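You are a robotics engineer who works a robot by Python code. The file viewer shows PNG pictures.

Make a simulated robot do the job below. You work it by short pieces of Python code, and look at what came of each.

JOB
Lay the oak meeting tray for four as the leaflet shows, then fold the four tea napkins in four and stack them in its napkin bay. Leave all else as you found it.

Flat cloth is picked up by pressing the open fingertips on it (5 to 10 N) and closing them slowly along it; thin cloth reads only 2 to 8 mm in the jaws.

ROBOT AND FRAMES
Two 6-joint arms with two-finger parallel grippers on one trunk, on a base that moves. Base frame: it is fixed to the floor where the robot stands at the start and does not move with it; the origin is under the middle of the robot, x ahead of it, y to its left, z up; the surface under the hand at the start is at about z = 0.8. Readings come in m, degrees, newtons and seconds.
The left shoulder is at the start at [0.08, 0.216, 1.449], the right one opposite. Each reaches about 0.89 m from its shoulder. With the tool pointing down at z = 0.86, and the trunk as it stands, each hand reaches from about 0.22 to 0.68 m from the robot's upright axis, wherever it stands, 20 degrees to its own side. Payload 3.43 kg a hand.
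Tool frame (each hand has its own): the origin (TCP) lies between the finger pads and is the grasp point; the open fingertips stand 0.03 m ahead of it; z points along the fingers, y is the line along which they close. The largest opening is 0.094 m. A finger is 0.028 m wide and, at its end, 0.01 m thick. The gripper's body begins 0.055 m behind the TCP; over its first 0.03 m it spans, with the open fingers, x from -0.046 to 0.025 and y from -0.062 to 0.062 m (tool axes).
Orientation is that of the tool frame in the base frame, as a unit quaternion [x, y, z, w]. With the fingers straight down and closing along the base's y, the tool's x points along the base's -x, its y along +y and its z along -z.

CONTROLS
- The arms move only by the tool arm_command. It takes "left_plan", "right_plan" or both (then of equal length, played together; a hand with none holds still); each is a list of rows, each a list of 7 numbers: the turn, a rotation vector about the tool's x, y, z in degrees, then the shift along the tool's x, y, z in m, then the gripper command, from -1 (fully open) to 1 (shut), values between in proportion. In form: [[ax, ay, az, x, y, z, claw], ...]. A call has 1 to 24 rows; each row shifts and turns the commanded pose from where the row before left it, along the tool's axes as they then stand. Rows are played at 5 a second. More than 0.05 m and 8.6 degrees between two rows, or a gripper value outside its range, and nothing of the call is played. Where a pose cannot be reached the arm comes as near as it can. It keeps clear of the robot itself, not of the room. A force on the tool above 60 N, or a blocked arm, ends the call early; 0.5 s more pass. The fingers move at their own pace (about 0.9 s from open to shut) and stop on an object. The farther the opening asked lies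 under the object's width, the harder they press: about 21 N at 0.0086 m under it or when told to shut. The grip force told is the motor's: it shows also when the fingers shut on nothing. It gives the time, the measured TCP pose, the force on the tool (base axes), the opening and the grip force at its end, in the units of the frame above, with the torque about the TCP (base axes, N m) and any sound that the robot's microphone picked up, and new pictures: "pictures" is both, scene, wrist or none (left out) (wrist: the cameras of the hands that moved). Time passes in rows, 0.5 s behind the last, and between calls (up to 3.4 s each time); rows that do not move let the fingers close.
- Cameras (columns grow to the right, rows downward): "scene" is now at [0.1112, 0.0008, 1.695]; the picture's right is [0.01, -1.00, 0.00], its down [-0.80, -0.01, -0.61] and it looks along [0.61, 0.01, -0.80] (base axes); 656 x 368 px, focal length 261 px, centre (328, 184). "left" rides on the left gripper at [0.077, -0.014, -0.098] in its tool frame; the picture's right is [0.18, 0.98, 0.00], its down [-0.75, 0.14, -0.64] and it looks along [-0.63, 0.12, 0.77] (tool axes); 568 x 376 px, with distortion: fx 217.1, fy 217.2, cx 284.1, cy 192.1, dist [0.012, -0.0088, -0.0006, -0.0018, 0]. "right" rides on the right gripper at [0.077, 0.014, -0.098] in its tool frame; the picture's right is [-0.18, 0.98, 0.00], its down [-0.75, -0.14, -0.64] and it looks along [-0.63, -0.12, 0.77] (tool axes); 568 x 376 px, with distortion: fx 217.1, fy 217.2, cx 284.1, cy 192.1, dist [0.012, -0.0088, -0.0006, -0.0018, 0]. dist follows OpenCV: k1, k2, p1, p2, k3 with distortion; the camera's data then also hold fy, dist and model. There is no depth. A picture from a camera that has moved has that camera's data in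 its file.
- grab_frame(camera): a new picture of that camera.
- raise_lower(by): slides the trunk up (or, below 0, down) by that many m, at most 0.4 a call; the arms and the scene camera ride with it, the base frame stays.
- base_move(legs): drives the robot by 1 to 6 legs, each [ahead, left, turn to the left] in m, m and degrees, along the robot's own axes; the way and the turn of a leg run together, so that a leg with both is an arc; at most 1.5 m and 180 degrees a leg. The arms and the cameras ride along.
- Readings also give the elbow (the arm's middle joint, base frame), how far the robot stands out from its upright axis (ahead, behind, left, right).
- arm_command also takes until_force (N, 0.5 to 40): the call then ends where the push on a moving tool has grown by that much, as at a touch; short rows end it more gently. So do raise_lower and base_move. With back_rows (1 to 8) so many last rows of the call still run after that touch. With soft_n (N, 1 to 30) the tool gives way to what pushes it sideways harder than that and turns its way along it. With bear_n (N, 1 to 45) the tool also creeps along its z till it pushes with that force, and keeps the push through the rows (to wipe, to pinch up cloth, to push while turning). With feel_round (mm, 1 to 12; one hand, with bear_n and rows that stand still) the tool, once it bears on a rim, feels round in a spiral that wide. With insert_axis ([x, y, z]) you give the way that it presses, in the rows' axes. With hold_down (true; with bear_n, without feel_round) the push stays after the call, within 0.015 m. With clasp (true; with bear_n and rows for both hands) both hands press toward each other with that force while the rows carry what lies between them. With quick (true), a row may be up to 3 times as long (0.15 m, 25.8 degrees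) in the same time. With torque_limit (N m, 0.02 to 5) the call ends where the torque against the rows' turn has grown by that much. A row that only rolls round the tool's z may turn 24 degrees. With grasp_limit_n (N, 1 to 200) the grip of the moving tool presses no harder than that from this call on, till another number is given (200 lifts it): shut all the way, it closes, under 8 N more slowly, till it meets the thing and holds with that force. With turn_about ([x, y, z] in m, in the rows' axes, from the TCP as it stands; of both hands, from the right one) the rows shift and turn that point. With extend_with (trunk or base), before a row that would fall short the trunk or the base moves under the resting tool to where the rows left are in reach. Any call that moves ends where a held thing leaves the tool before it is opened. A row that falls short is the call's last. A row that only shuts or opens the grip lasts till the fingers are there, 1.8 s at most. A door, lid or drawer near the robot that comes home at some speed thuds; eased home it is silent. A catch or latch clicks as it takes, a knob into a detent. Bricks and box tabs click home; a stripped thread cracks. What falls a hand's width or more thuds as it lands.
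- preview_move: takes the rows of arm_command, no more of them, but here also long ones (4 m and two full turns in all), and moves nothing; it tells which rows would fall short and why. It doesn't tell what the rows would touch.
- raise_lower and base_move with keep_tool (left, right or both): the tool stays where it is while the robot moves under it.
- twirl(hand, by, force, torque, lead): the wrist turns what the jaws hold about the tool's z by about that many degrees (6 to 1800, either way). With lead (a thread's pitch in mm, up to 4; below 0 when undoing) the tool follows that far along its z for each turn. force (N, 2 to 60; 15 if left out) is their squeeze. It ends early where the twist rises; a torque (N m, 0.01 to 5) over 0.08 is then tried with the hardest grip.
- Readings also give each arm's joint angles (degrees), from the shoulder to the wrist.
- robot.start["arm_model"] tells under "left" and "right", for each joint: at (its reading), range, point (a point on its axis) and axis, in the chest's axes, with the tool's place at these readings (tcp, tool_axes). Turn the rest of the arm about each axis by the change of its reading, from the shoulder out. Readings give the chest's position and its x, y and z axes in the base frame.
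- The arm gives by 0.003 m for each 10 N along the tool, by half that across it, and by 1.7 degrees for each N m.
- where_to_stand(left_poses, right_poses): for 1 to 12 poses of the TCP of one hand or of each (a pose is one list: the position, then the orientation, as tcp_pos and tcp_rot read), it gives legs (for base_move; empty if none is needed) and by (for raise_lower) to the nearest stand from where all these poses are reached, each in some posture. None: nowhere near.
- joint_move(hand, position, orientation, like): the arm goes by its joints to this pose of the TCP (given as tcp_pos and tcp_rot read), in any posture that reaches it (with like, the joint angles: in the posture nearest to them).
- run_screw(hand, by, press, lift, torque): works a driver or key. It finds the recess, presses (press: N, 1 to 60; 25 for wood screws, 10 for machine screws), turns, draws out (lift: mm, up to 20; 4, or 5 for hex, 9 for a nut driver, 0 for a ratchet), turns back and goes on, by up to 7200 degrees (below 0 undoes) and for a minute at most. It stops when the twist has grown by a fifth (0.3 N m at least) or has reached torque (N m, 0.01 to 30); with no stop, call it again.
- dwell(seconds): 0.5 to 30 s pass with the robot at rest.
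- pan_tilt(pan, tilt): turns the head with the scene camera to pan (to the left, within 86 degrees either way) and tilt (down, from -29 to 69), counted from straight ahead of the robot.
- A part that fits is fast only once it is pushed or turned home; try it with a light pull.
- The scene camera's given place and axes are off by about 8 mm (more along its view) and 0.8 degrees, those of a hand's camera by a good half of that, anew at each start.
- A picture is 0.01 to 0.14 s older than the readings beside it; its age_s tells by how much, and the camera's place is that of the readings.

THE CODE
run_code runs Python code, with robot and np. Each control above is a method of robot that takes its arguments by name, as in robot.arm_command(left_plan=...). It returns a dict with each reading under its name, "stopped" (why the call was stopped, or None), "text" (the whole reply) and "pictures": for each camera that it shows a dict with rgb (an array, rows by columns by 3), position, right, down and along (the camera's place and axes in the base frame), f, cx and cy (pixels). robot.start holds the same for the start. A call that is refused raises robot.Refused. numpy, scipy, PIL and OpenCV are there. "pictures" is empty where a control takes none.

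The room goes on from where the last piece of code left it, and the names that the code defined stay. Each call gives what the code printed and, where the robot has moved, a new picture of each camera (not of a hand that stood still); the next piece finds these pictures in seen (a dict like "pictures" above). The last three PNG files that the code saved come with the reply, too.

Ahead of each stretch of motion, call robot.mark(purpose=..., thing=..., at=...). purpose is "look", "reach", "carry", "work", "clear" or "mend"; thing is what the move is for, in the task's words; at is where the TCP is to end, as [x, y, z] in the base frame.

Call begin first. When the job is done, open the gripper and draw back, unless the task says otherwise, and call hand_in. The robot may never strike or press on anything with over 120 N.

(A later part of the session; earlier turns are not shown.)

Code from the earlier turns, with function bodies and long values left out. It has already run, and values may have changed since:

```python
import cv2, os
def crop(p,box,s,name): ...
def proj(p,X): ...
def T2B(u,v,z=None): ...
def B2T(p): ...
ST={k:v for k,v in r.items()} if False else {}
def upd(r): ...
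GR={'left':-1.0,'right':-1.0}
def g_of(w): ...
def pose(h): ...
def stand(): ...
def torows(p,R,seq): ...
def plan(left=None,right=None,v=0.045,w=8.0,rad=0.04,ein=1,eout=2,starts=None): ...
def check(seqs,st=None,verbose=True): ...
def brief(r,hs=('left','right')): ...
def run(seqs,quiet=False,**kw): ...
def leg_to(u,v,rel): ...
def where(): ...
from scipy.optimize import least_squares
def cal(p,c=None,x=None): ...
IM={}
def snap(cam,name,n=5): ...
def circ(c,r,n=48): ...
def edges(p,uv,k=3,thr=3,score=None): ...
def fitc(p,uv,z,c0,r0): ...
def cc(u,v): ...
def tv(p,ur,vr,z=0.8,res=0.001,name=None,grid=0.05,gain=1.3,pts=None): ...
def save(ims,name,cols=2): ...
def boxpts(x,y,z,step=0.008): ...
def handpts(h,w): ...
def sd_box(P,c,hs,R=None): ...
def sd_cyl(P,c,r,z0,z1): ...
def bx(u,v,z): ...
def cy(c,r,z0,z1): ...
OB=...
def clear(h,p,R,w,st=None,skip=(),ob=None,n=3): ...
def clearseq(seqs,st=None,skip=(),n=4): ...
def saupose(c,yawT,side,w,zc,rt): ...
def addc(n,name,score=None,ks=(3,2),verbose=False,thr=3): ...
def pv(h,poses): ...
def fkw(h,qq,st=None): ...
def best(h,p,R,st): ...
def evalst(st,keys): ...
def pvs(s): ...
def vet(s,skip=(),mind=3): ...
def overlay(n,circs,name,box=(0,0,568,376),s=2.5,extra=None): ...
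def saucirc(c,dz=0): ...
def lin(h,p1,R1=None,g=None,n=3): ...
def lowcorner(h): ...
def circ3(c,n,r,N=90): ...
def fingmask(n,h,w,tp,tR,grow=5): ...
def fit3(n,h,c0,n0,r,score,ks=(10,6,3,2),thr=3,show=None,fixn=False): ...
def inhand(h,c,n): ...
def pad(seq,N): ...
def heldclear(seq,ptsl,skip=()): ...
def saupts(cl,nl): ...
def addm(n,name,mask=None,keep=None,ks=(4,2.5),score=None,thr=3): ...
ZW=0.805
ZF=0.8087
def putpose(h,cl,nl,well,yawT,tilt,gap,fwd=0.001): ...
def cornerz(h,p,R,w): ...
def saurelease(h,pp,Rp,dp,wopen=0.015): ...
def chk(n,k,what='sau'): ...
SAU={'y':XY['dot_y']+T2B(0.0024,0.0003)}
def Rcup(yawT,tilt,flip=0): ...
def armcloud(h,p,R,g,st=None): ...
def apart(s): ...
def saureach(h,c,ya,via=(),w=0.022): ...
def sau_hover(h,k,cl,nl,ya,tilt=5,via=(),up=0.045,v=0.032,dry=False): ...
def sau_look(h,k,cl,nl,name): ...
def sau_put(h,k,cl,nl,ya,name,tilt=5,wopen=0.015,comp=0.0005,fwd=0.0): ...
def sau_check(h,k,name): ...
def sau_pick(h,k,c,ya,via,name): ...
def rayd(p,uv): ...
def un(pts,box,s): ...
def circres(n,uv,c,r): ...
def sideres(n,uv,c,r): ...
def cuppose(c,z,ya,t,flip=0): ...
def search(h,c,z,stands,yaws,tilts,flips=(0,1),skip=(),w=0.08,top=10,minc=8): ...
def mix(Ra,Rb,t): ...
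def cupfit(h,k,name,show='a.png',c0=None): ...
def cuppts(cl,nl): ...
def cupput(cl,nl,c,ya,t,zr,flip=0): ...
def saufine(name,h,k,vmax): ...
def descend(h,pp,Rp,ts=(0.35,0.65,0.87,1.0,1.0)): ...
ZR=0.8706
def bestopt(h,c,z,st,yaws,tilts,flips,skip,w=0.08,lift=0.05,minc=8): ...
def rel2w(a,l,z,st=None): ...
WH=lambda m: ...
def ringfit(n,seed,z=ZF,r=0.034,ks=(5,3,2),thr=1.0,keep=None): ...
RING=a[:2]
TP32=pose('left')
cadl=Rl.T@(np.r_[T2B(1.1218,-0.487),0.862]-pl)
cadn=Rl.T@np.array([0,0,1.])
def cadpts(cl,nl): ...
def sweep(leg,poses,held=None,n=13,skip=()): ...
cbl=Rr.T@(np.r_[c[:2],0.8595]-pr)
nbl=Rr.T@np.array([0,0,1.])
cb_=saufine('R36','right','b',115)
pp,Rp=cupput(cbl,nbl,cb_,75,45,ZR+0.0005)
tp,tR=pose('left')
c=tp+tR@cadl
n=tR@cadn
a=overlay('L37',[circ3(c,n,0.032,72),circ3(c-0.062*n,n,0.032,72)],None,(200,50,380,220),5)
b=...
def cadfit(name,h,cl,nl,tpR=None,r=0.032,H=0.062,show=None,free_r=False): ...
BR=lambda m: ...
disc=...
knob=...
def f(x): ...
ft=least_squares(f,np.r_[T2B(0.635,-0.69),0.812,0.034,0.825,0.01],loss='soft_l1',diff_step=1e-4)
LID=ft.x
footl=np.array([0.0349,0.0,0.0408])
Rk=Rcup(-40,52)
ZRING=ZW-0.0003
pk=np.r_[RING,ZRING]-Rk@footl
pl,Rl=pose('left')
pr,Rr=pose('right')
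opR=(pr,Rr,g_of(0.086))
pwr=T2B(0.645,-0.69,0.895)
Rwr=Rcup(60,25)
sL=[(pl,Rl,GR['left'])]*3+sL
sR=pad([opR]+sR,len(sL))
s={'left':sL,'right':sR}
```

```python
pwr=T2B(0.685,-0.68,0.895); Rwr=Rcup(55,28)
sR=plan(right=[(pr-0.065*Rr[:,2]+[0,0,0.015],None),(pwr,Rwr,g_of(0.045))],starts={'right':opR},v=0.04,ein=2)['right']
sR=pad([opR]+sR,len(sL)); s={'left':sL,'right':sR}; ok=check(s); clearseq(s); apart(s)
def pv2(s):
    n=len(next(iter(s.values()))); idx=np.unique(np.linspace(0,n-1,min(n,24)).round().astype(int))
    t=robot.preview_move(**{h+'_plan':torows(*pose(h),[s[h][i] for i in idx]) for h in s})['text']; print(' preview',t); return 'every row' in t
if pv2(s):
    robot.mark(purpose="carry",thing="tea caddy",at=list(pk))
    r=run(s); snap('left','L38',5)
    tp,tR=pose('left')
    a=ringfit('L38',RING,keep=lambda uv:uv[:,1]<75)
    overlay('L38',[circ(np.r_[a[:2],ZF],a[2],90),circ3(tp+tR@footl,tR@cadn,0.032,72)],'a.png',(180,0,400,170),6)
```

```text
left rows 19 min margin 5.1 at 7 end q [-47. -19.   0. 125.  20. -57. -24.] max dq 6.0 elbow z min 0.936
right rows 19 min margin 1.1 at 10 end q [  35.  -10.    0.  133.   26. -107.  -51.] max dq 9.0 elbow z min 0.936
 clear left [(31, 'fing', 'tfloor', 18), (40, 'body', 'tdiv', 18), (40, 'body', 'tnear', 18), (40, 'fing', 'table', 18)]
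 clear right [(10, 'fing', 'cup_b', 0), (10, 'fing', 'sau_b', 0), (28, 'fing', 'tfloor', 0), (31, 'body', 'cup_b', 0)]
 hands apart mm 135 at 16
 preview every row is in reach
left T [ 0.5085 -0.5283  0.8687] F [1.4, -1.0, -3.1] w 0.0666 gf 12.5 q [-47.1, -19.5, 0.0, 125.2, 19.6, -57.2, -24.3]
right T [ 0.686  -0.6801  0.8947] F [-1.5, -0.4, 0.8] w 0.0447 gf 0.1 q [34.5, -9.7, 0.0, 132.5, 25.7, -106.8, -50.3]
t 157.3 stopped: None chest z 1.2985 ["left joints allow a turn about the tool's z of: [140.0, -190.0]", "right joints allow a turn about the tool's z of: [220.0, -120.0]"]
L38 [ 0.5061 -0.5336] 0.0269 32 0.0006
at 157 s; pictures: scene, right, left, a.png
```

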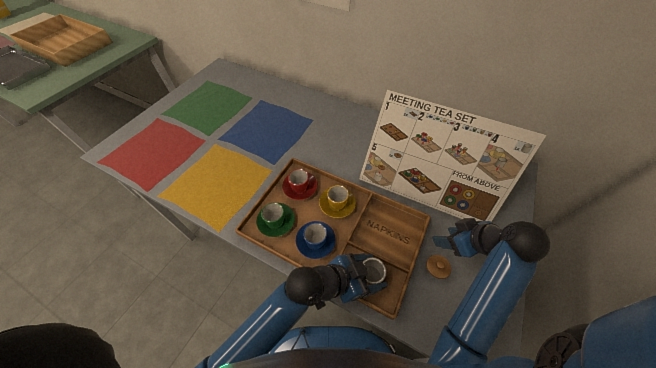

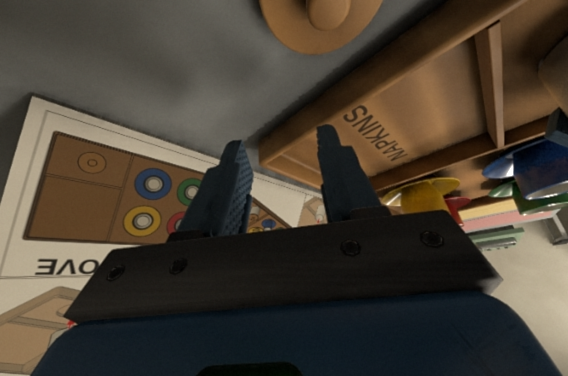

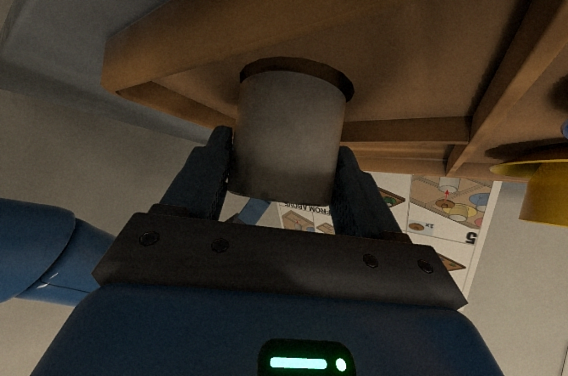

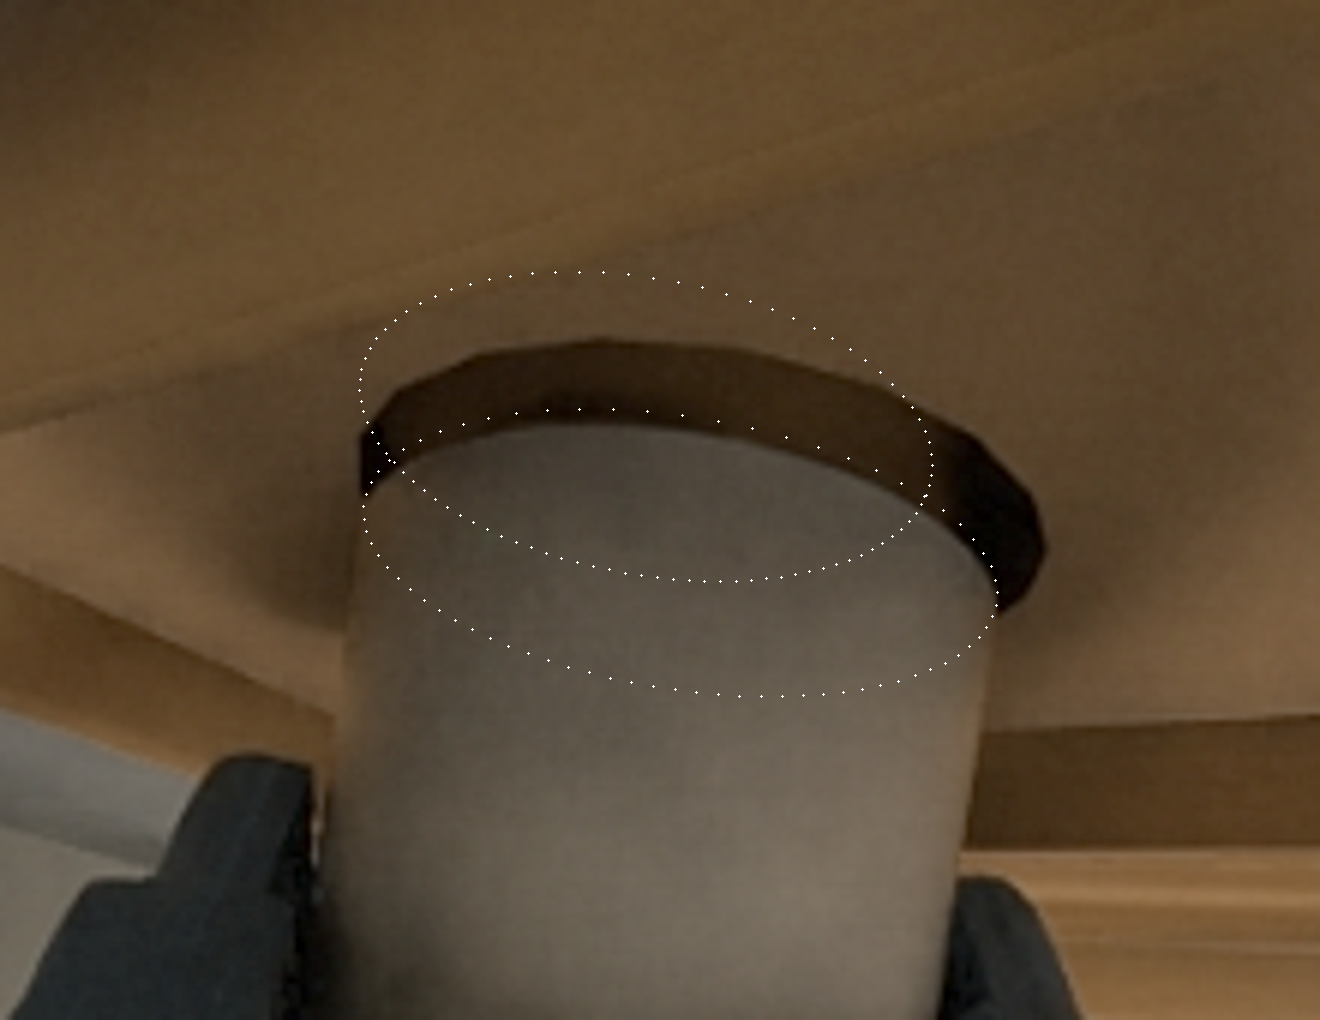

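```python
rp=un([(360,440),(400,392),(480,355),(600,339),(750,352),(880,390),(975,437),(1025,485),(1046,545),(1030,590),(1003,612)],(180,0),6)
fp=un([(367,497),(420,455),(500,428),(590,422),(720,436),(850,472),(950,530),(995,590)],(180,0),6)
p=cal(IM['L38'])
for z in (0.8087,0.811,0.813,0.815):
    a,e=fitc(p,rp,z,RING,0.034); print('ring z',z,B2T(a)[:2].round(4),a[2].round(4),e.mean().round(4))
print('RING',B2T(RING)); ftp=tp+tR@footl; print('foot model',B2T(ftp))
for dz in (-0.001,0,0.001,0.002):
    a,e=fitc(p,fp,ftp[2]+dz,RING,0.032); print('foot',dz,B2T(a)[:2].round(4),a[2].round(4),e.mean().round(4))
for z in (0.8087,0.812,0.815):
    for n in ('S5','S32','S33','R0'): print(z,end=' '); ringfit(n,RING,z=z,ks=(2,1.5),keep=(lambda uv:uv[:,0]>222) if n=='R0' else None)
```

```text
ring z 0.8087 [ 0.5233 -0.5377] 0.0362 0.0001
ring z 0.811 [ 0.5188 -0.5348] 0.0348 0.0001
ring z 0.813 [ 0.515  -0.5322] 0.0336 0.0001
ring z 0.815 [ 0.5111 -0.5297] 0.0325 0.0001
RING [ 0.51611625 -0.53534318]
foot model [ 0.51677789 -0.53516534  0.81608448]
foot -0.001 [ 0.5207 -0.5378] 0.0331 0.0001
foot 0 [ 0.5186 -0.5364] 0.0325 0.0001
foot 0.001 [ 0.5165 -0.535 ] 0.0319 0.0001
foot 0.002 [ 0.5144 -0.5336] 0.0313 0.0001
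0.8087 S5 [ 0.5154 -0.5339] 0.0336 72 0.0003
0.8087 S32 [ 0.5155 -0.5332] 0.0338 72 0.0003
0.8087 S33 [ 0.5164 -0.5333] 0.0337 72 0.0003
0.8087 R0 [ 0.5161 -0.5353] 0.034 42 0.0002
0.812 S5 [ 0.5146 -0.533 ] 0.0335 72 0.0003
0.812 S32 [ 0.5144 -0.5318] 0.0336 72 0.0003
0.812 S33 [ 0.5154 -0.5333] 0.0336 72 0.0003
0.812 R0 [ 0.5148 -0.5333] 0.0336 42 0.0001
0.815 S5 [ 0.5138 -0.5322] 0.0333 72 0.0003
0.815 S32 [ 0.5135 -0.5305] 0.0335 72 0.0004
0.815 S33 [ 0.5145 -0.5333] 0.0334 72 0.0003
0.815 R0 [ 0.5136 -0.5315] 0.0333 42 0.0001
at 157 s; pictures: none, as the robot has not moved
```

```python
RING=T2B(0.5155,-0.5328)
p1=tp+T2B(-0.0009,0.0021,0.0)
seq=[(p1+[0,0,-z],tR,GR['left']) for z in (0.001,0.002,0.004,0.007,0.010,0.013,0.016)]
r=run({'left':seq},until_force=6)
print('foot z',ST['left_tcp_pos'][2]-tp[2]+0.8171)
snap('left','L39',3); crop(IM['L39'],(180,0,400,170),6,'a.png')
```

```text
left T [ 0.5078 -0.5262  0.8587] F [4.4, -0.4, -2.0] w 0.0666 gf 12.8 q [-46.5, -20.1, 0.0, 123.6, 21.0, -55.0, -26.0]
t 159.3 stopped: stopped in row 7 (left hand): the force on the tool changed by as much as was asked; the commanded pose now lies on the row's line, as far along as the tool got chest z 1.2985 ["left joints allow a turn about the tool's z of: [140.0, -190.0]", "stopped in row 7 (left hand): the force on the tool changed by as much as was asked; the commanded pose now lies on the row's line, as far along as the tool got"]
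foot z 0.8071
at 159 s; pictures: scene, left, a.png
```

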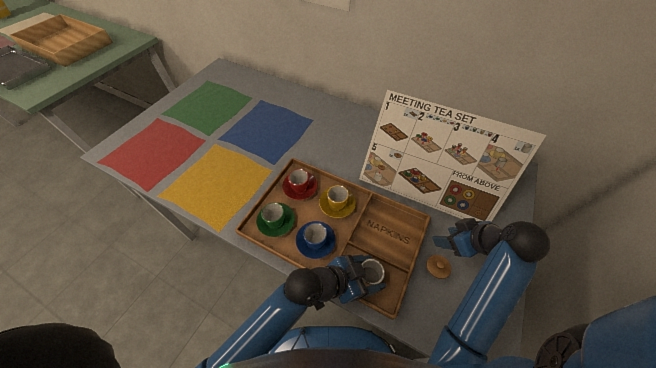

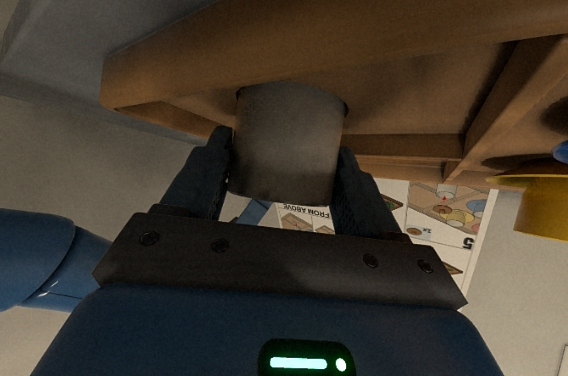

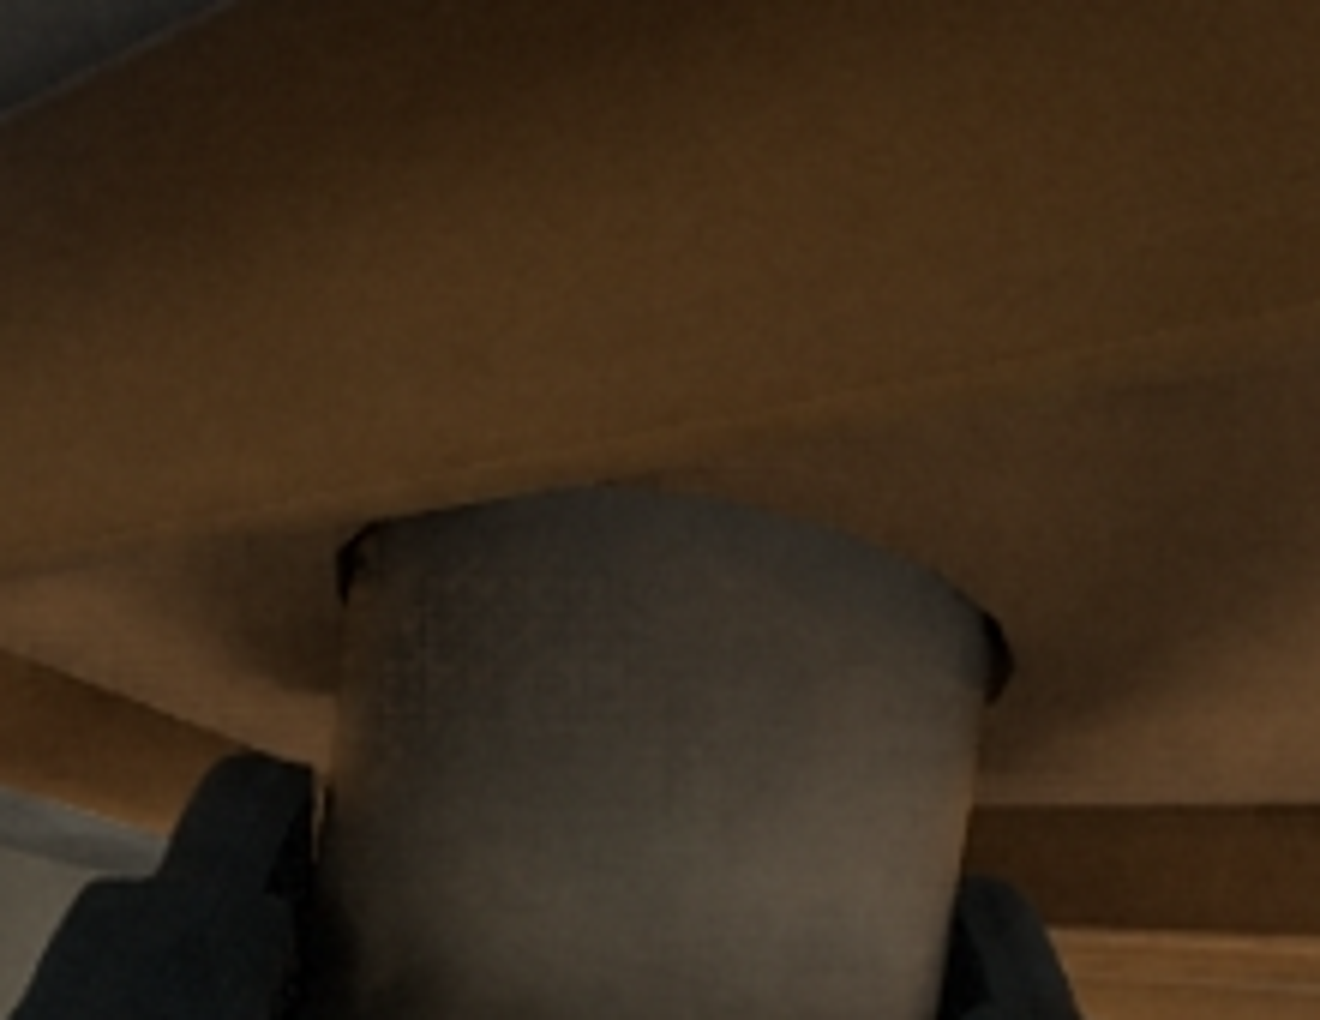

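```python
OB['caddy']=cy(B2T(RING),0.033,0.805,0.869); OB['tfloor2']=bx((0.455,0.571),(-0.62,-0.442),(0.8,0.8125))
pl,Rl=pose('left'); opL=(pl,Rl,g_of(0.084))
sL=plan(left=[(pl-0.06*Rl[:,2]+[0,0,0.025],None),(rel2w(0.46,0.17,0.95),Rcup(-30,35),g_of(0.06))],starts={'left':opL},v=0.035,ein=2,rad=0.04)['left']
s={'left':[opL]+sL}; ok=vet(s); apart(s)
if ok:
    robot.mark(purpose="clear",thing="tea caddy",at=list(sL[-1][0]))
    r=run(s)
    robot.mark(purpose="reach",thing="caddy lid",at=list(np.r_[LID[:2],0.845]))
    r=upd(robot.raise_lower(by=0.12)); brief(r)
    S40=snap('scene','S40',6); crop(S40,(220,170,470,340),5,'a.png')
```

```text
left rows 14 min margin 3.3 at 13 end q [  10.    3.    0.  127.   35. -112.  -49.] max dq 8.0 elbow z min 0.935
 clear left [(9, 'fing', 'caddy', 0), (15, 'fing', 'tdiv2', 0), (17, 'fing', 'tfloor2', 0), (19, 'fing', 'tnear', 0)]
 preview left every row is in reach
 hands apart mm 144 at 0
left T [ 0.5208 -0.21    0.9526] F [2.3, 0.2, -1.8] w 0.0598 gf 0.1 q [10.0, 3.2, 0.0, 128.2, 34.8, -112.4, -49.0]
t 162.7 stopped: None chest z 1.2985 ["left joints allow a turn about the tool's z of: [120.0, -220.0]"]
left T [ 0.5207 -0.2105  1.072 ] F [1.4, -0.8, -2.8] w 0.0598 gf 0.1 q [9.9, 3.2, 0.0, 128.2, 34.7, -112.3, -49.0]
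right T [ 0.686  -0.6801  1.0145] F [0.5, 0.2, -0.7] w 0.0447 gf 0.1 q [34.5, -9.7, 0.0, 132.5, 25.7, -106.8, -50.3]
t 164.8 stopped: None chest z 1.4182 []
at 165 s; pictures: scene, right, left, a.png
```

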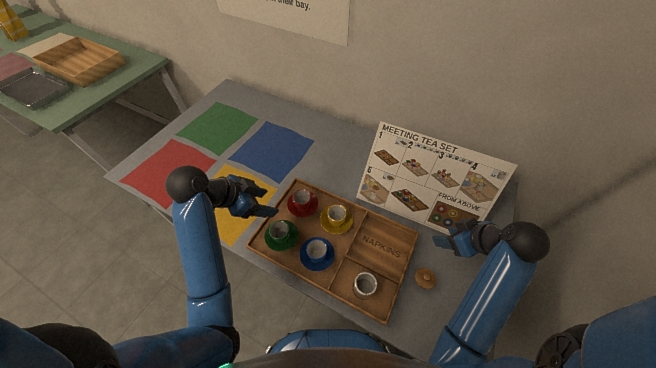

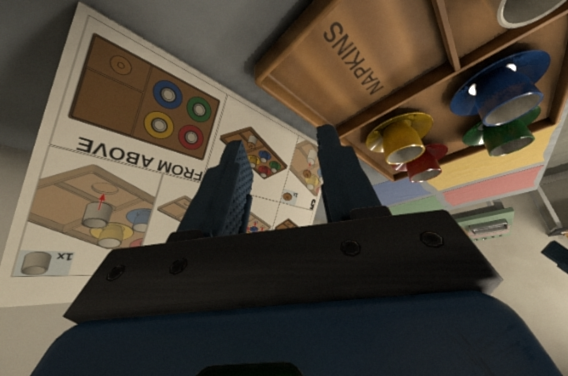

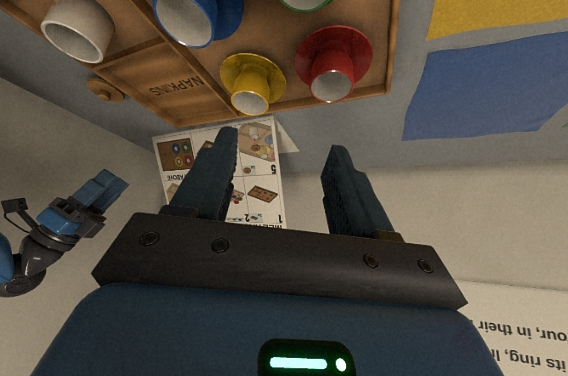

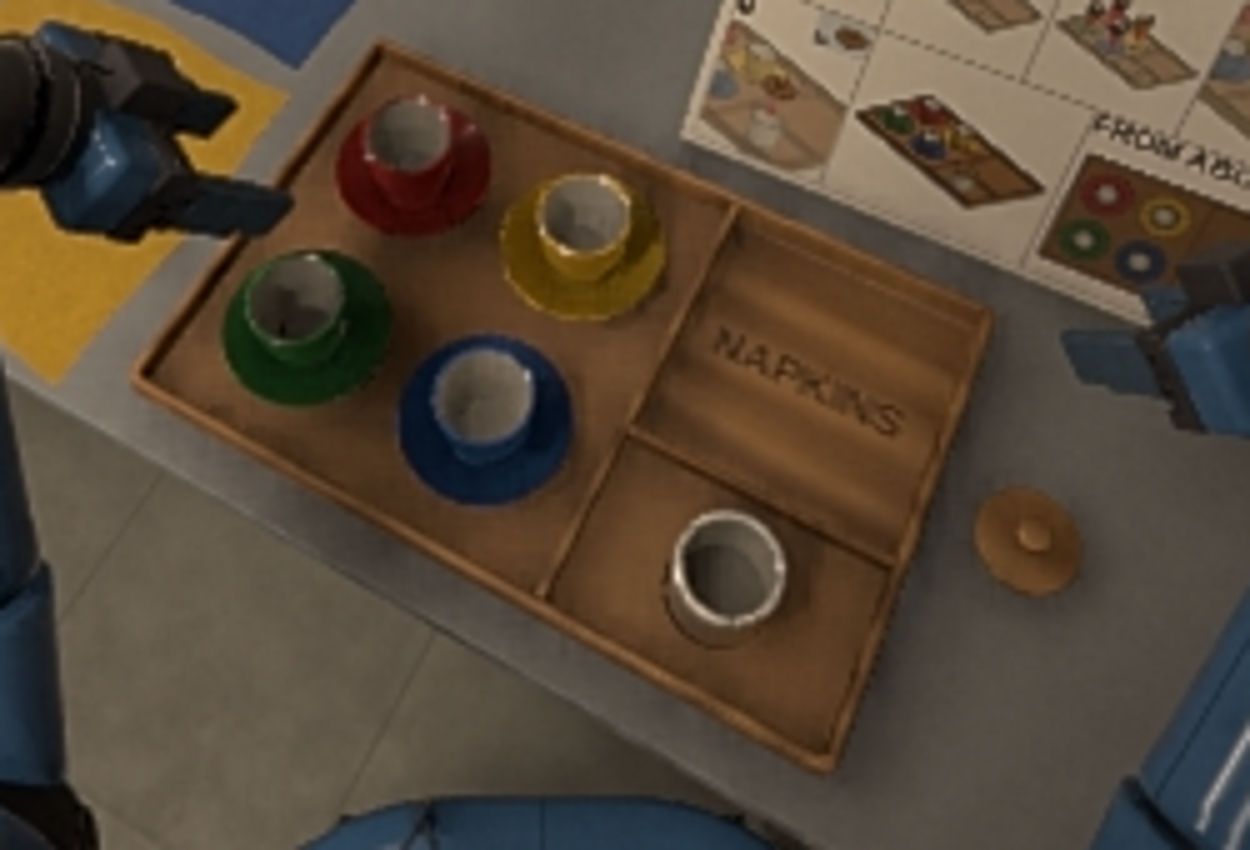

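```python
Rl_=Rcup(45,0); plid=np.r_[LID[:2],0.845]
for z in (0.905,0.925,0.94): print(z,best('right',np.r_[RING,z],Rcup(70,0),stand())[:2])
print(best('right',plid,Rl_,stand())[:2],best('right',plid+[0,0,0.095],Rl_,stand())[:2])
s=plan(right=[(plid+[0,0,0.075],Rl_),(plid+[0,0,0.035],Rl_)],v=0.035,ein=1); ok=vet(s)
if ok:
    r=run(s); snap('right','R41',4)
    p=cal(IM['R41']); a=np.r_[LID[:2],LID[3]]
    overlay('R41',[circ(LID[:3],LID[3],72),circ(np.r_[LID[:2],LID[4]],LID[5],36)],'a.png',(180,0,400,170),6)
```

```text
0.905 (array([ -25.28537821,  -17.2843341 ,    0.        ,  122.62471325,
         -0.        , -105.34037915,  -16.31462179]), np.float64(9.659620852984148))
0.925 (array([ -25.28537821,  -16.66105619,    0.        ,  125.7827647 ,
         -0.        , -109.12170851,  -16.31462179]), np.float64(5.8782914868075835))
0.94 (array([ -25.28537821,  -16.03625874,    0.        ,  128.05769919,
         -0.        , -112.02144045,  -16.31462179]), np.float64(2.9785595484412823))
(array([ 20.46836127, -14.24225925,   0.        , 109.40699364,
        -0.        , -95.16473439, -37.06836127]), np.float64(8.336215609035746)) (array([  20.46836127,  -12.2832682 ,    0.        ,  124.94609041,
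         -0.        , -112.66282221,  -37.06836127]), np.float64(2.3371777886363105))
right rows 7 min margin 2.5 at 1 end q [  20.  -14.    0.  116.   -0. -101.  -37.] max dq 7.0 elbow z min 1.056
 clear right [(22, 'fing', 'lid', 6), (37, 'fing', 'tright', 6), (50, 'fing', 'table', 6), (52, 'fing', 'tfloor', 6)]
 preview right every row is in reach
right T [ 0.6348 -0.6927  0.8803] F [-1.1, 0.2, -0.3] w 0.0447 gf 0.0 q [20.0, -13.9, 0.0, 115.6, 0.0, -101.7, -37.0]
t 166.7 stopped: None chest z 1.4182 ["right joints allow a turn about the tool's z of: [210.0, -130.0]"]
at 167 s; pictures: scene, right, a.png
```

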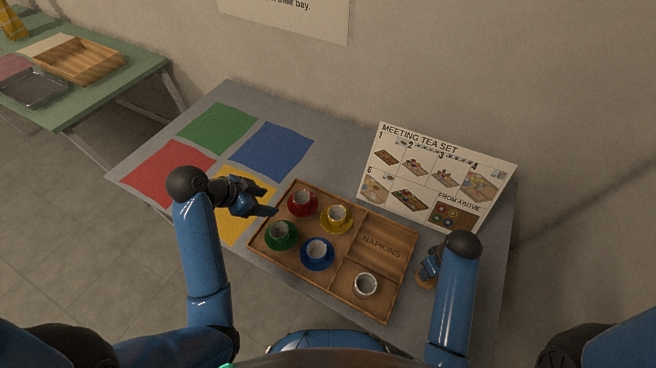

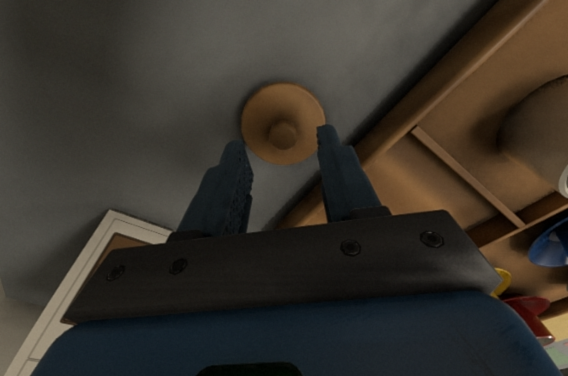

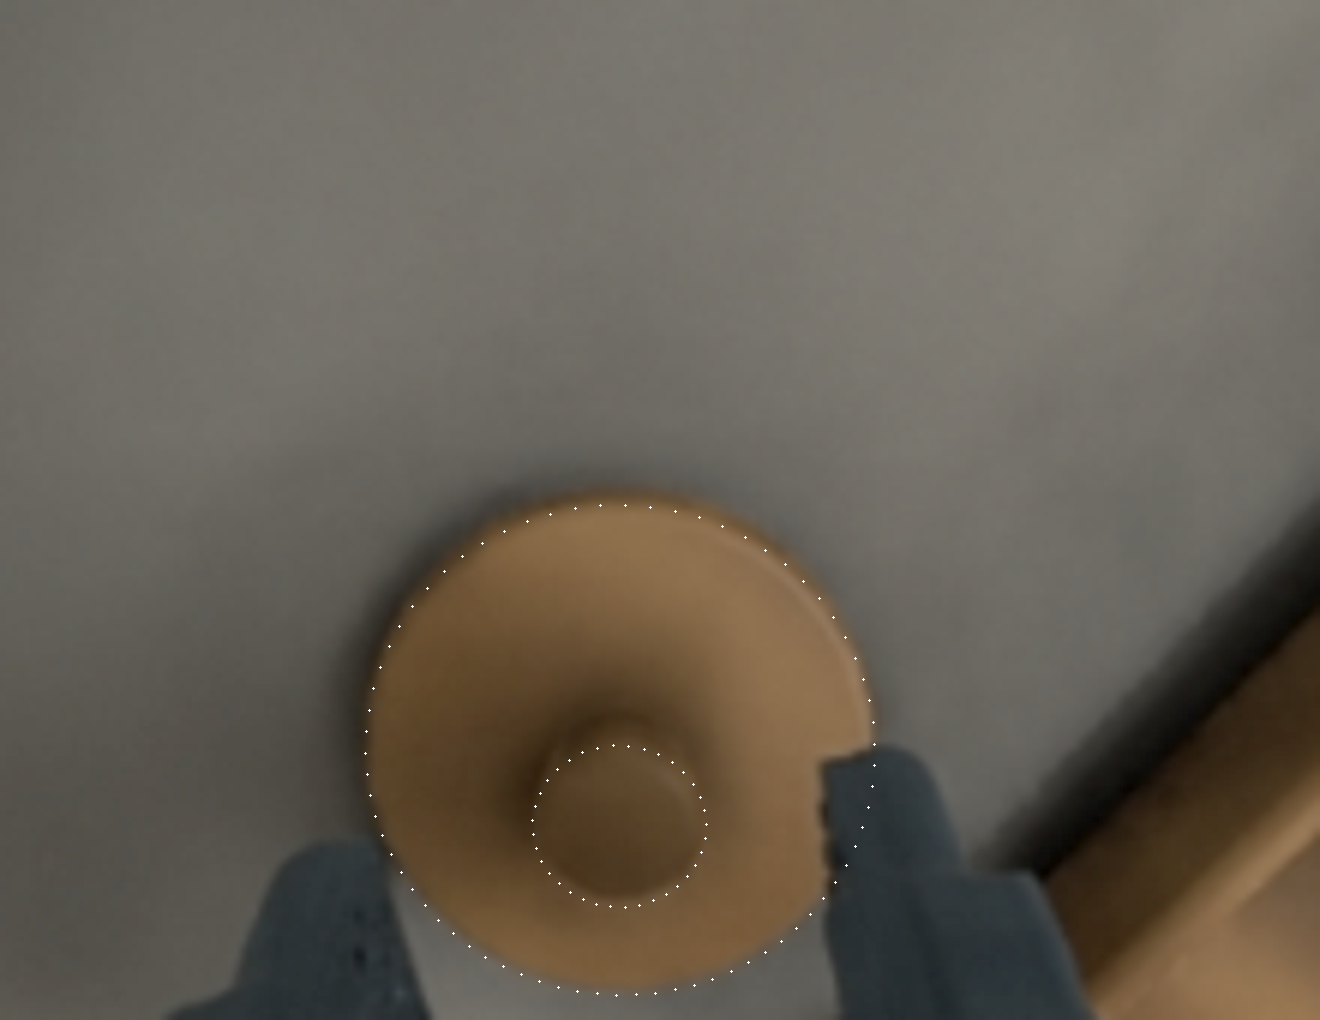

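```python
plid=np.r_[LID[:2],0.8443]
sR=plan(right=[(plid,Rl_,g_of(0.034))],v=0.014)['right']; sR+=[(plid,Rl_,1)]
r=run({'right':sR},grasp_limit_n=10)
snap('right','R42',3); TP42=pose('right')
if 0.016<ST['right_gripper_width']<0.025 and ST['right_finger_force']>6:
    Rl2=Rcup(62,0); ph=np.r_[RING,0.925]
    s=plan(right=[(plid+[0,0,0.088],None),(ph+[0,0,0.008],Rl2),(ph,Rl2)],v=0.035,ein=2,eout=3,rad=[0.04,0.01]); ok=vet(s,skip=('lid',))
    lidl=np.vstack([circ([0,0,0.0443],0.029,24),circ([0,0,0.037],0.0335,24)]); heldclear(s['right'],lidl,skip=('lid','table'))
    if ok:
        robot.mark(purpose="carry",thing="caddy lid",at=list(np.r_[RING,0.906])); r=run(s); snap('right','R43',4)
        tp,tR=pose('right'); ll=TP42[1].T@(LID[:3]-TP42[0])
        a=overlay('R42',[circ(LID[:3],LID[3],72)],None,(190,30,380,200),4.5)
        b=overlay('R43',[circ(tp+tR@ll,LID[3],72),circ(np.r_[RING,0.868],0.032,72),circ(np.r_[RING,0.8125],0.032,72)],None,(190,30,380,200),4.5); save([a,b],'a.png')
```

```text
right T [ 0.6356 -0.6924  0.8449] F [-1.8, 0.5, 1.4] w 0.0199 gf 8.7 q [20.0, -14.1, 0.0, 109.3, 0.1, -95.1, -37.0]
t 169.3 stopped: None chest z 1.4182 ["right joints allow a turn about the tool's z of: [210.0, -130.0]"]
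right rows 11 min margin 4.5 at 3 end q [ -25.  -17.    0.  126.   -0. -109.   -8.] max dq 8.0 elbow z min 1.058
 clear right [(26, 'fing', 'caddy', 10), (26, 'fing', 'table', 0), (47, 'fing', 'tright', 0), (50, 'fing', 'tfloor', 0)]
 preview right every row is in reach
 held [(12, 'caddy', 10), (31, 'tright', 0), (32, 'tfloor', 0), (56, 'tdiv2', 10)]
right T [ 0.515  -0.5323  0.9241] F [0.1, 0.9, 0.7] w 0.0197 gf 10.4 q [-25.9, -16.3, 0.0, 125.5, -0.3, -109.3, -7.9]
t 171.9 stopped: None chest z 1.4182 ["right joints allow a turn about the tool's z of: [180.0, -160.0]"]
at 172 s; pictures: scene, right, a.png
```

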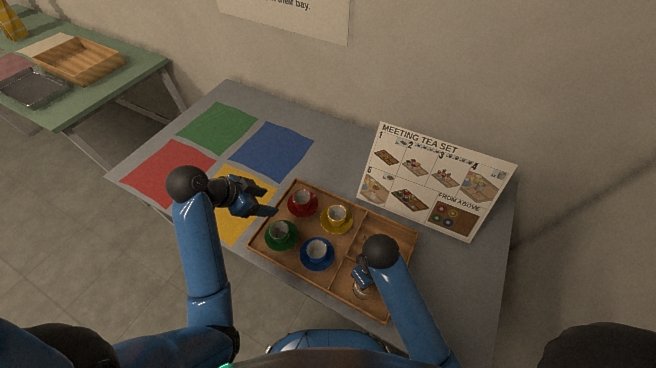

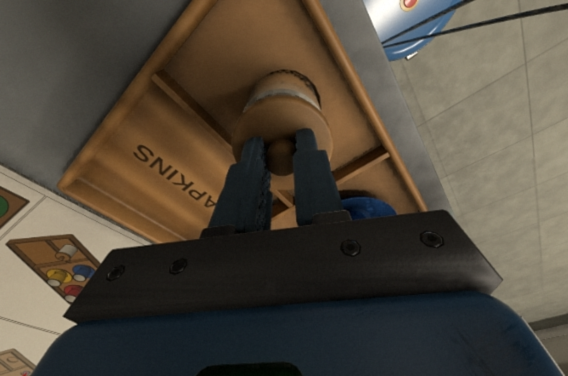

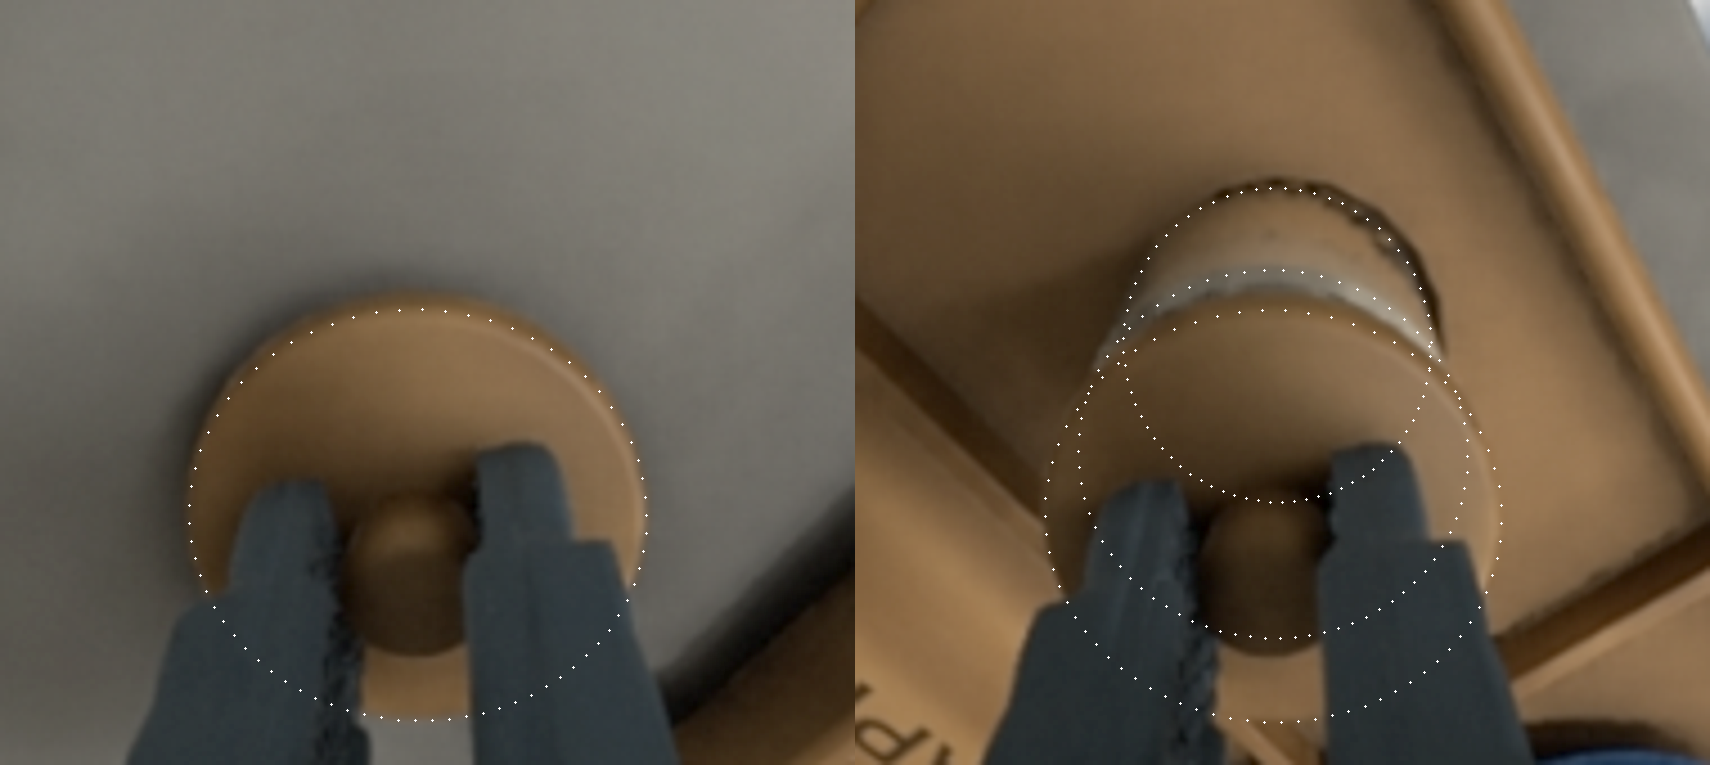

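```python
off=tR@ll; pt=np.r_[RING-off[:2],0.0]; print(B2T(pt),B2T(tp))
seq=[(np.r_[pt[:2],z],tR,GR['right']) for z in (0.921,0.917,0.913,0.910,0.907,0.904,0.901,0.898)]
r=run({'right':seq},until_force=6)
snap('right','R44',3); tp,tR=pose('right')
overlay('R44',[circ(np.r_[RING,0.8125],0.032,72)],'a.png',(190,30,380,200),5);
```

```text
[ 0.51576282 -0.53212905  0.        ] [ 0.51504794 -0.53230476  0.9241    ]
right T [ 0.5168 -0.5326  0.9048] F [0.0, -0.6, 3.1] w 0.0197 gf 10.6 q [-25.5, -16.8, 0.0, 122.3, -0.2, -105.7, -8.3]
t 174.0 stopped: stopped in row 8 (right hand): the force on the tool changed by as much as was asked; the commanded pose now lies on the row's line, as far along as the tool got chest z 1.4182 ["right joints allow a turn about the tool's z of: [180.0, -160.0]", "stopped in row 8 (right hand): the force on the tool changed by as much as was asked; the commanded pose now lies on the row's line, as far along as the tool got"]
at 174 s; pictures: scene, right, a.png
```

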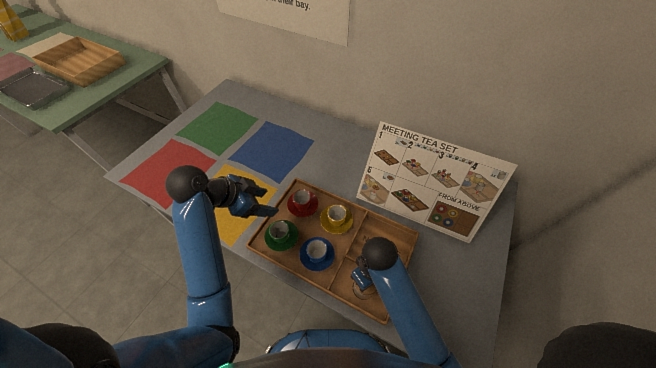

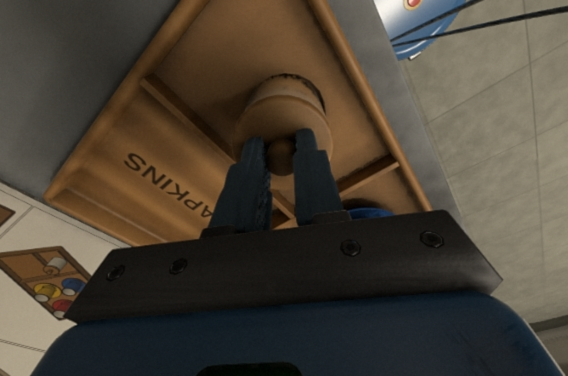

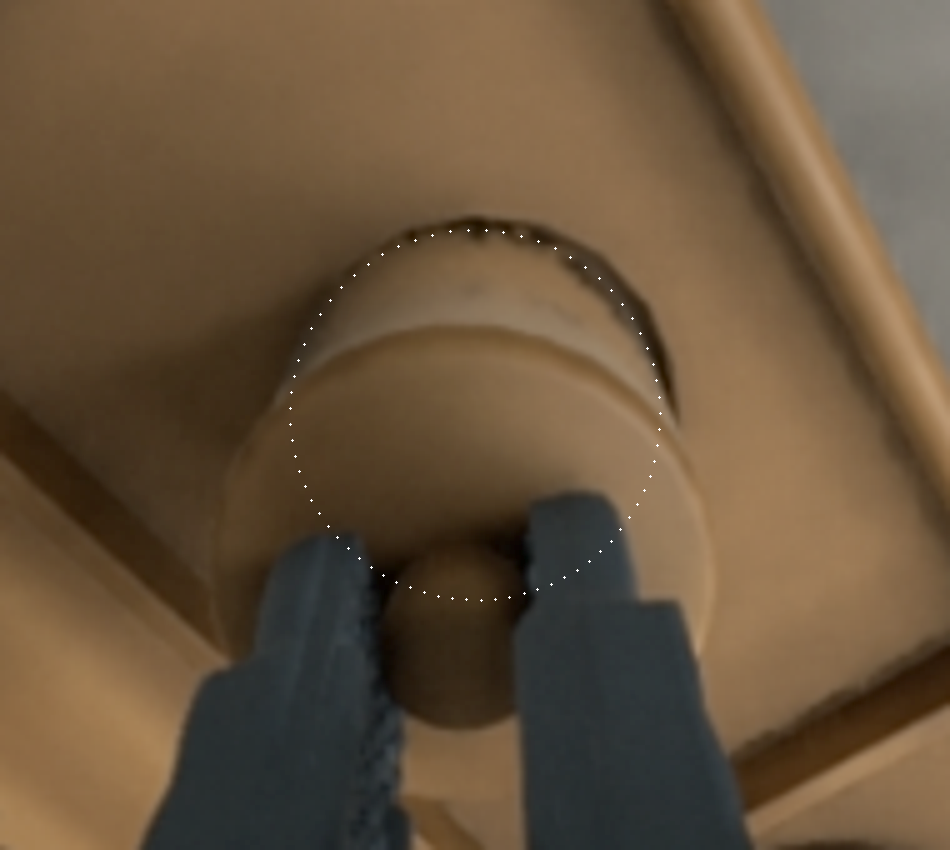

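```python
OB['caddy']=cy(B2T(RING),0.034,0.805,0.888); del OB['lid']
ims=[tv(n,(0.40,1.04),(-0.14,0.56),0.801,0.001,gain=1.25) for n in ('S6','S33')]
save(ims,'a.png')
crop(IM['L0'],(60,0,568,230),3,'b.png')
```

```text
at 174 s; pictures: a.png, b.png
```

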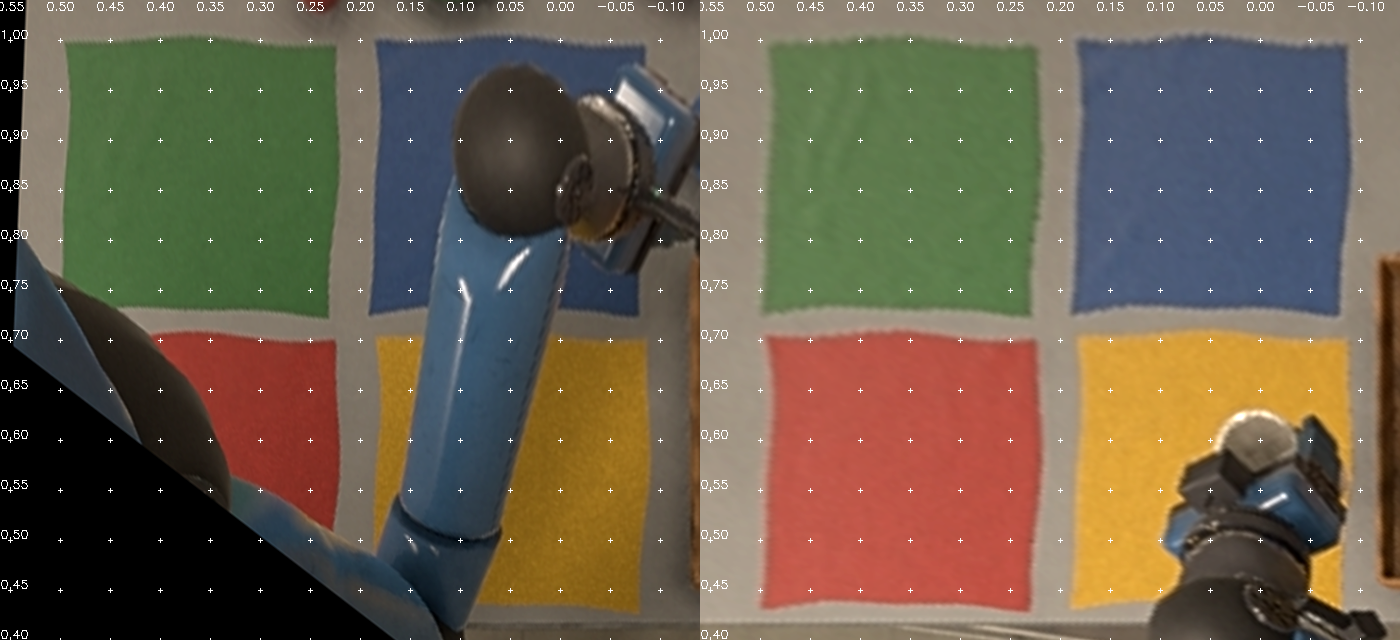

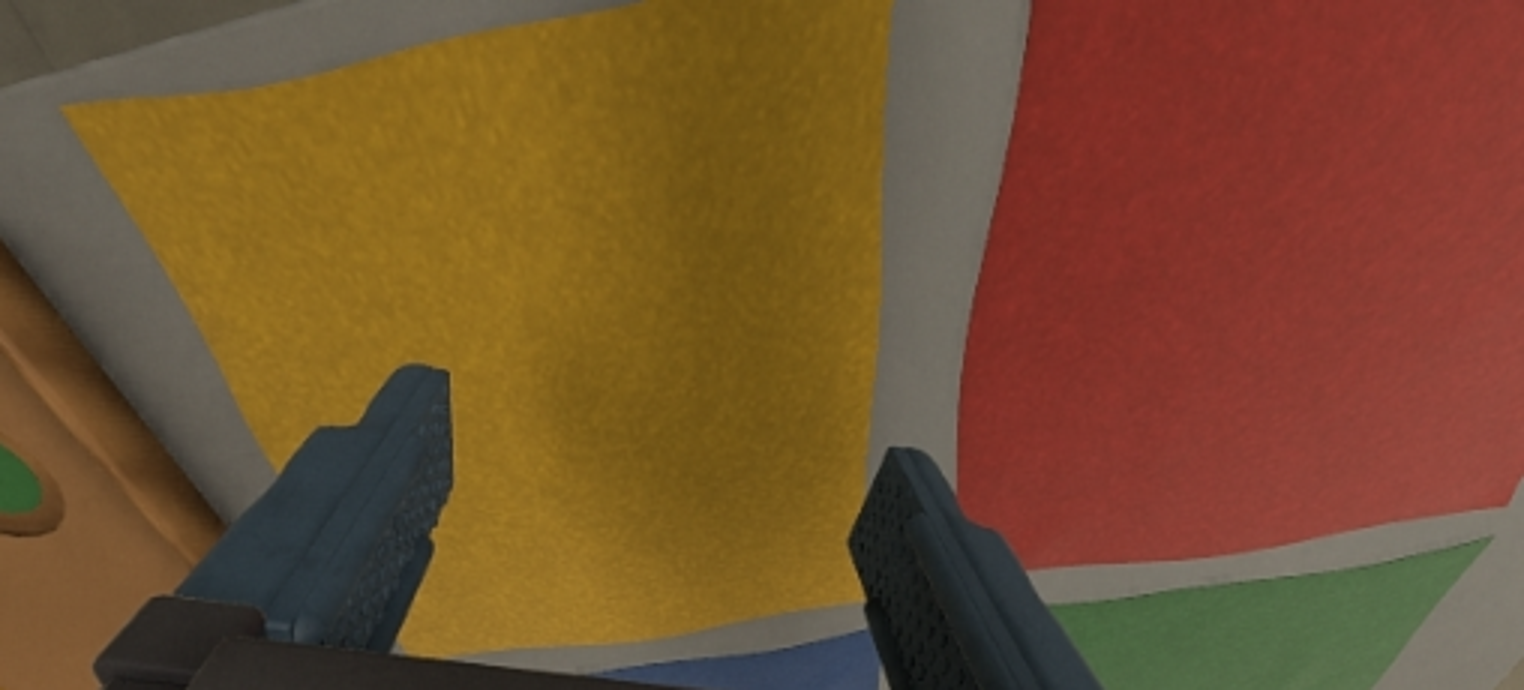

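```python
NAP={'y':(0.5685,0.050),'r':(0.5685,0.360),'b':(0.8635,0.050),'g':(0.8635,0.360)}
relh=stand()[2]-21.5
pr,Rr=pose('right'); pl,Rl=pose('left'); opR=(pr,Rr,g_of(0.036))
s=plan(left=[(rel2w(0.45,0.105,0.945),Rcup(relh-90,0),g_of(0.04))],right=[(pr+[0,0,0.028],None),(rel2w(0.45,-0.105,0.945),Rcup(relh+90,0),g_of(0.04))],starts={'right':opR},v=0.03,rad=0.02,ein=2)
s={'left':[(pl,Rl,GR['left'])]+s['left'],'right':[opR]+s['right']}
ok=check(s); clearseq(s,skip=('caddy',)); apart(s); ok2=pv2(s)
lg=leg_to(0.12,0.05,0); print(lg); sweep(lg,{h:s[h][-1][:2] for h in s})
```

```text
left rows 11 min margin 0.9 at 5 end q [ -17.    7.    0.  106.   -0. -112.  -73.] max dq 4.0 elbow z min 1.059
right rows 11 min margin 2.0 at 7 end q [ -17.    7.    0.  106.   -0. -112.  -73.] max dq 9.0 elbow z min 1.054
 clear left [(43, 'fing', 'cup_g', 10), (51, 'fing', 'cup_b', 10), (88, 'fing', 'sau_b', 10), (88, 'fing', 'sau_g', 10)]
 clear right [(49, 'fing', 'tdiv2', 0), (53, 'fing', 'tnear', 0), (62, 'fing', 'tfloor2', 0), (63, 'fing', 'cup_y', 10)]
 hands apart mm 110 at 10
 preview every row is in reach
[0.08090364370012955, 0.6373165636946614, -28.4]
[((43, 'fing', 'cup_b'), 'right', np.float64(0.25)), ((43, 'fing', 'cup_b'), 'right', np.float64(0.33)), ((43, 'fing', 'cup_b'), 'right', np.float64(0.42)), ((43, 'fing', 'cup_g'), 'left', np.float64(0.08)), ((43, 'fing', 'cup_g'), 'right', np.float64(0.58))]
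at 174 s; pictures: scene
```

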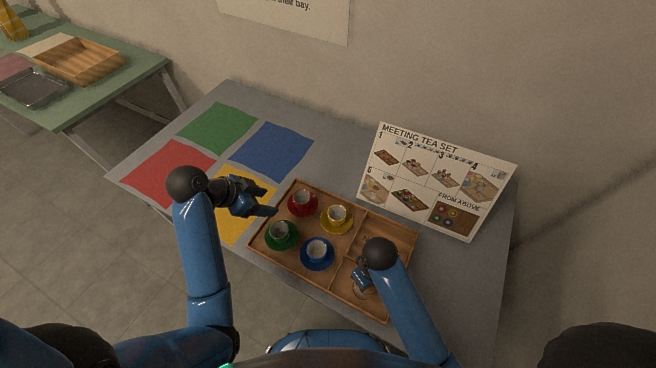

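```python
robot.mark(purpose="clear",thing="caddy lid",at=list(s['right'][-1][0]))
r=run(s,grasp_limit_n=200)
S45=snap('scene','S45',5); crop(S45,(220,170,470,340),5,'a.png')
snap('left','L45',3); snap('right','R45',3)
if not r['stopped']:
    robot.mark(purpose="reach",thing="yellow napkin",at=list(T2B(0.5685,-0.055,0.83)))
    r=upd(robot.base_move(legs=[lg])); brief(r); where()
crop(IM['L45'],(150,0,450,200),4,'b.png'); crop(IM['R45'],(100,0,568,230),3,'c.png')
```

```text
left T [ 0.5441 -0.2718  0.9452] F [1.3, 0.9, -1.0] w 0.0409 gf 0.0 q [-16.4, 6.4, 0.0, 106.2, -0.1, -112.5, -73.3]
right T [ 0.6436 -0.456   0.9451] F [0.3, -1.4, -1.4] w 0.0389 gf 0.0 q [-17.0, 6.8, 0.0, 105.7, 0.0, -112.5, -73.6]
t 176.9 stopped: None chest z 1.4182 ["left joints allow a turn about the tool's z of: [90.0, -240.0]", "right joints allow a turn about the tool's z of: [240.0, -90.0]"]
left T [0.573  0.1542 0.9448] F [-0.9, -1.3, -0.5] w 0.0409 gf 0.0 q [-16.4, 6.4, 0.0, 106.3, 0.0, -112.5, -73.2]
right T [ 0.575  -0.0552  0.9449] F [0.6, -0.2, -0.6] w 0.0389 gf 0.0 q [-17.0, 6.7, 0.0, 105.8, 0.0, -112.4, -73.4]
t 180.4 stopped: None chest z 1.4182 []
robot T [0.125 0.038] rel 0.4 chest [0.0994, 0.0877, 1.4182] out [0.5, 0.38, 0.34, 0.34]
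at 180 s; pictures: scene, right, left, a.png, b.png, c.png
```

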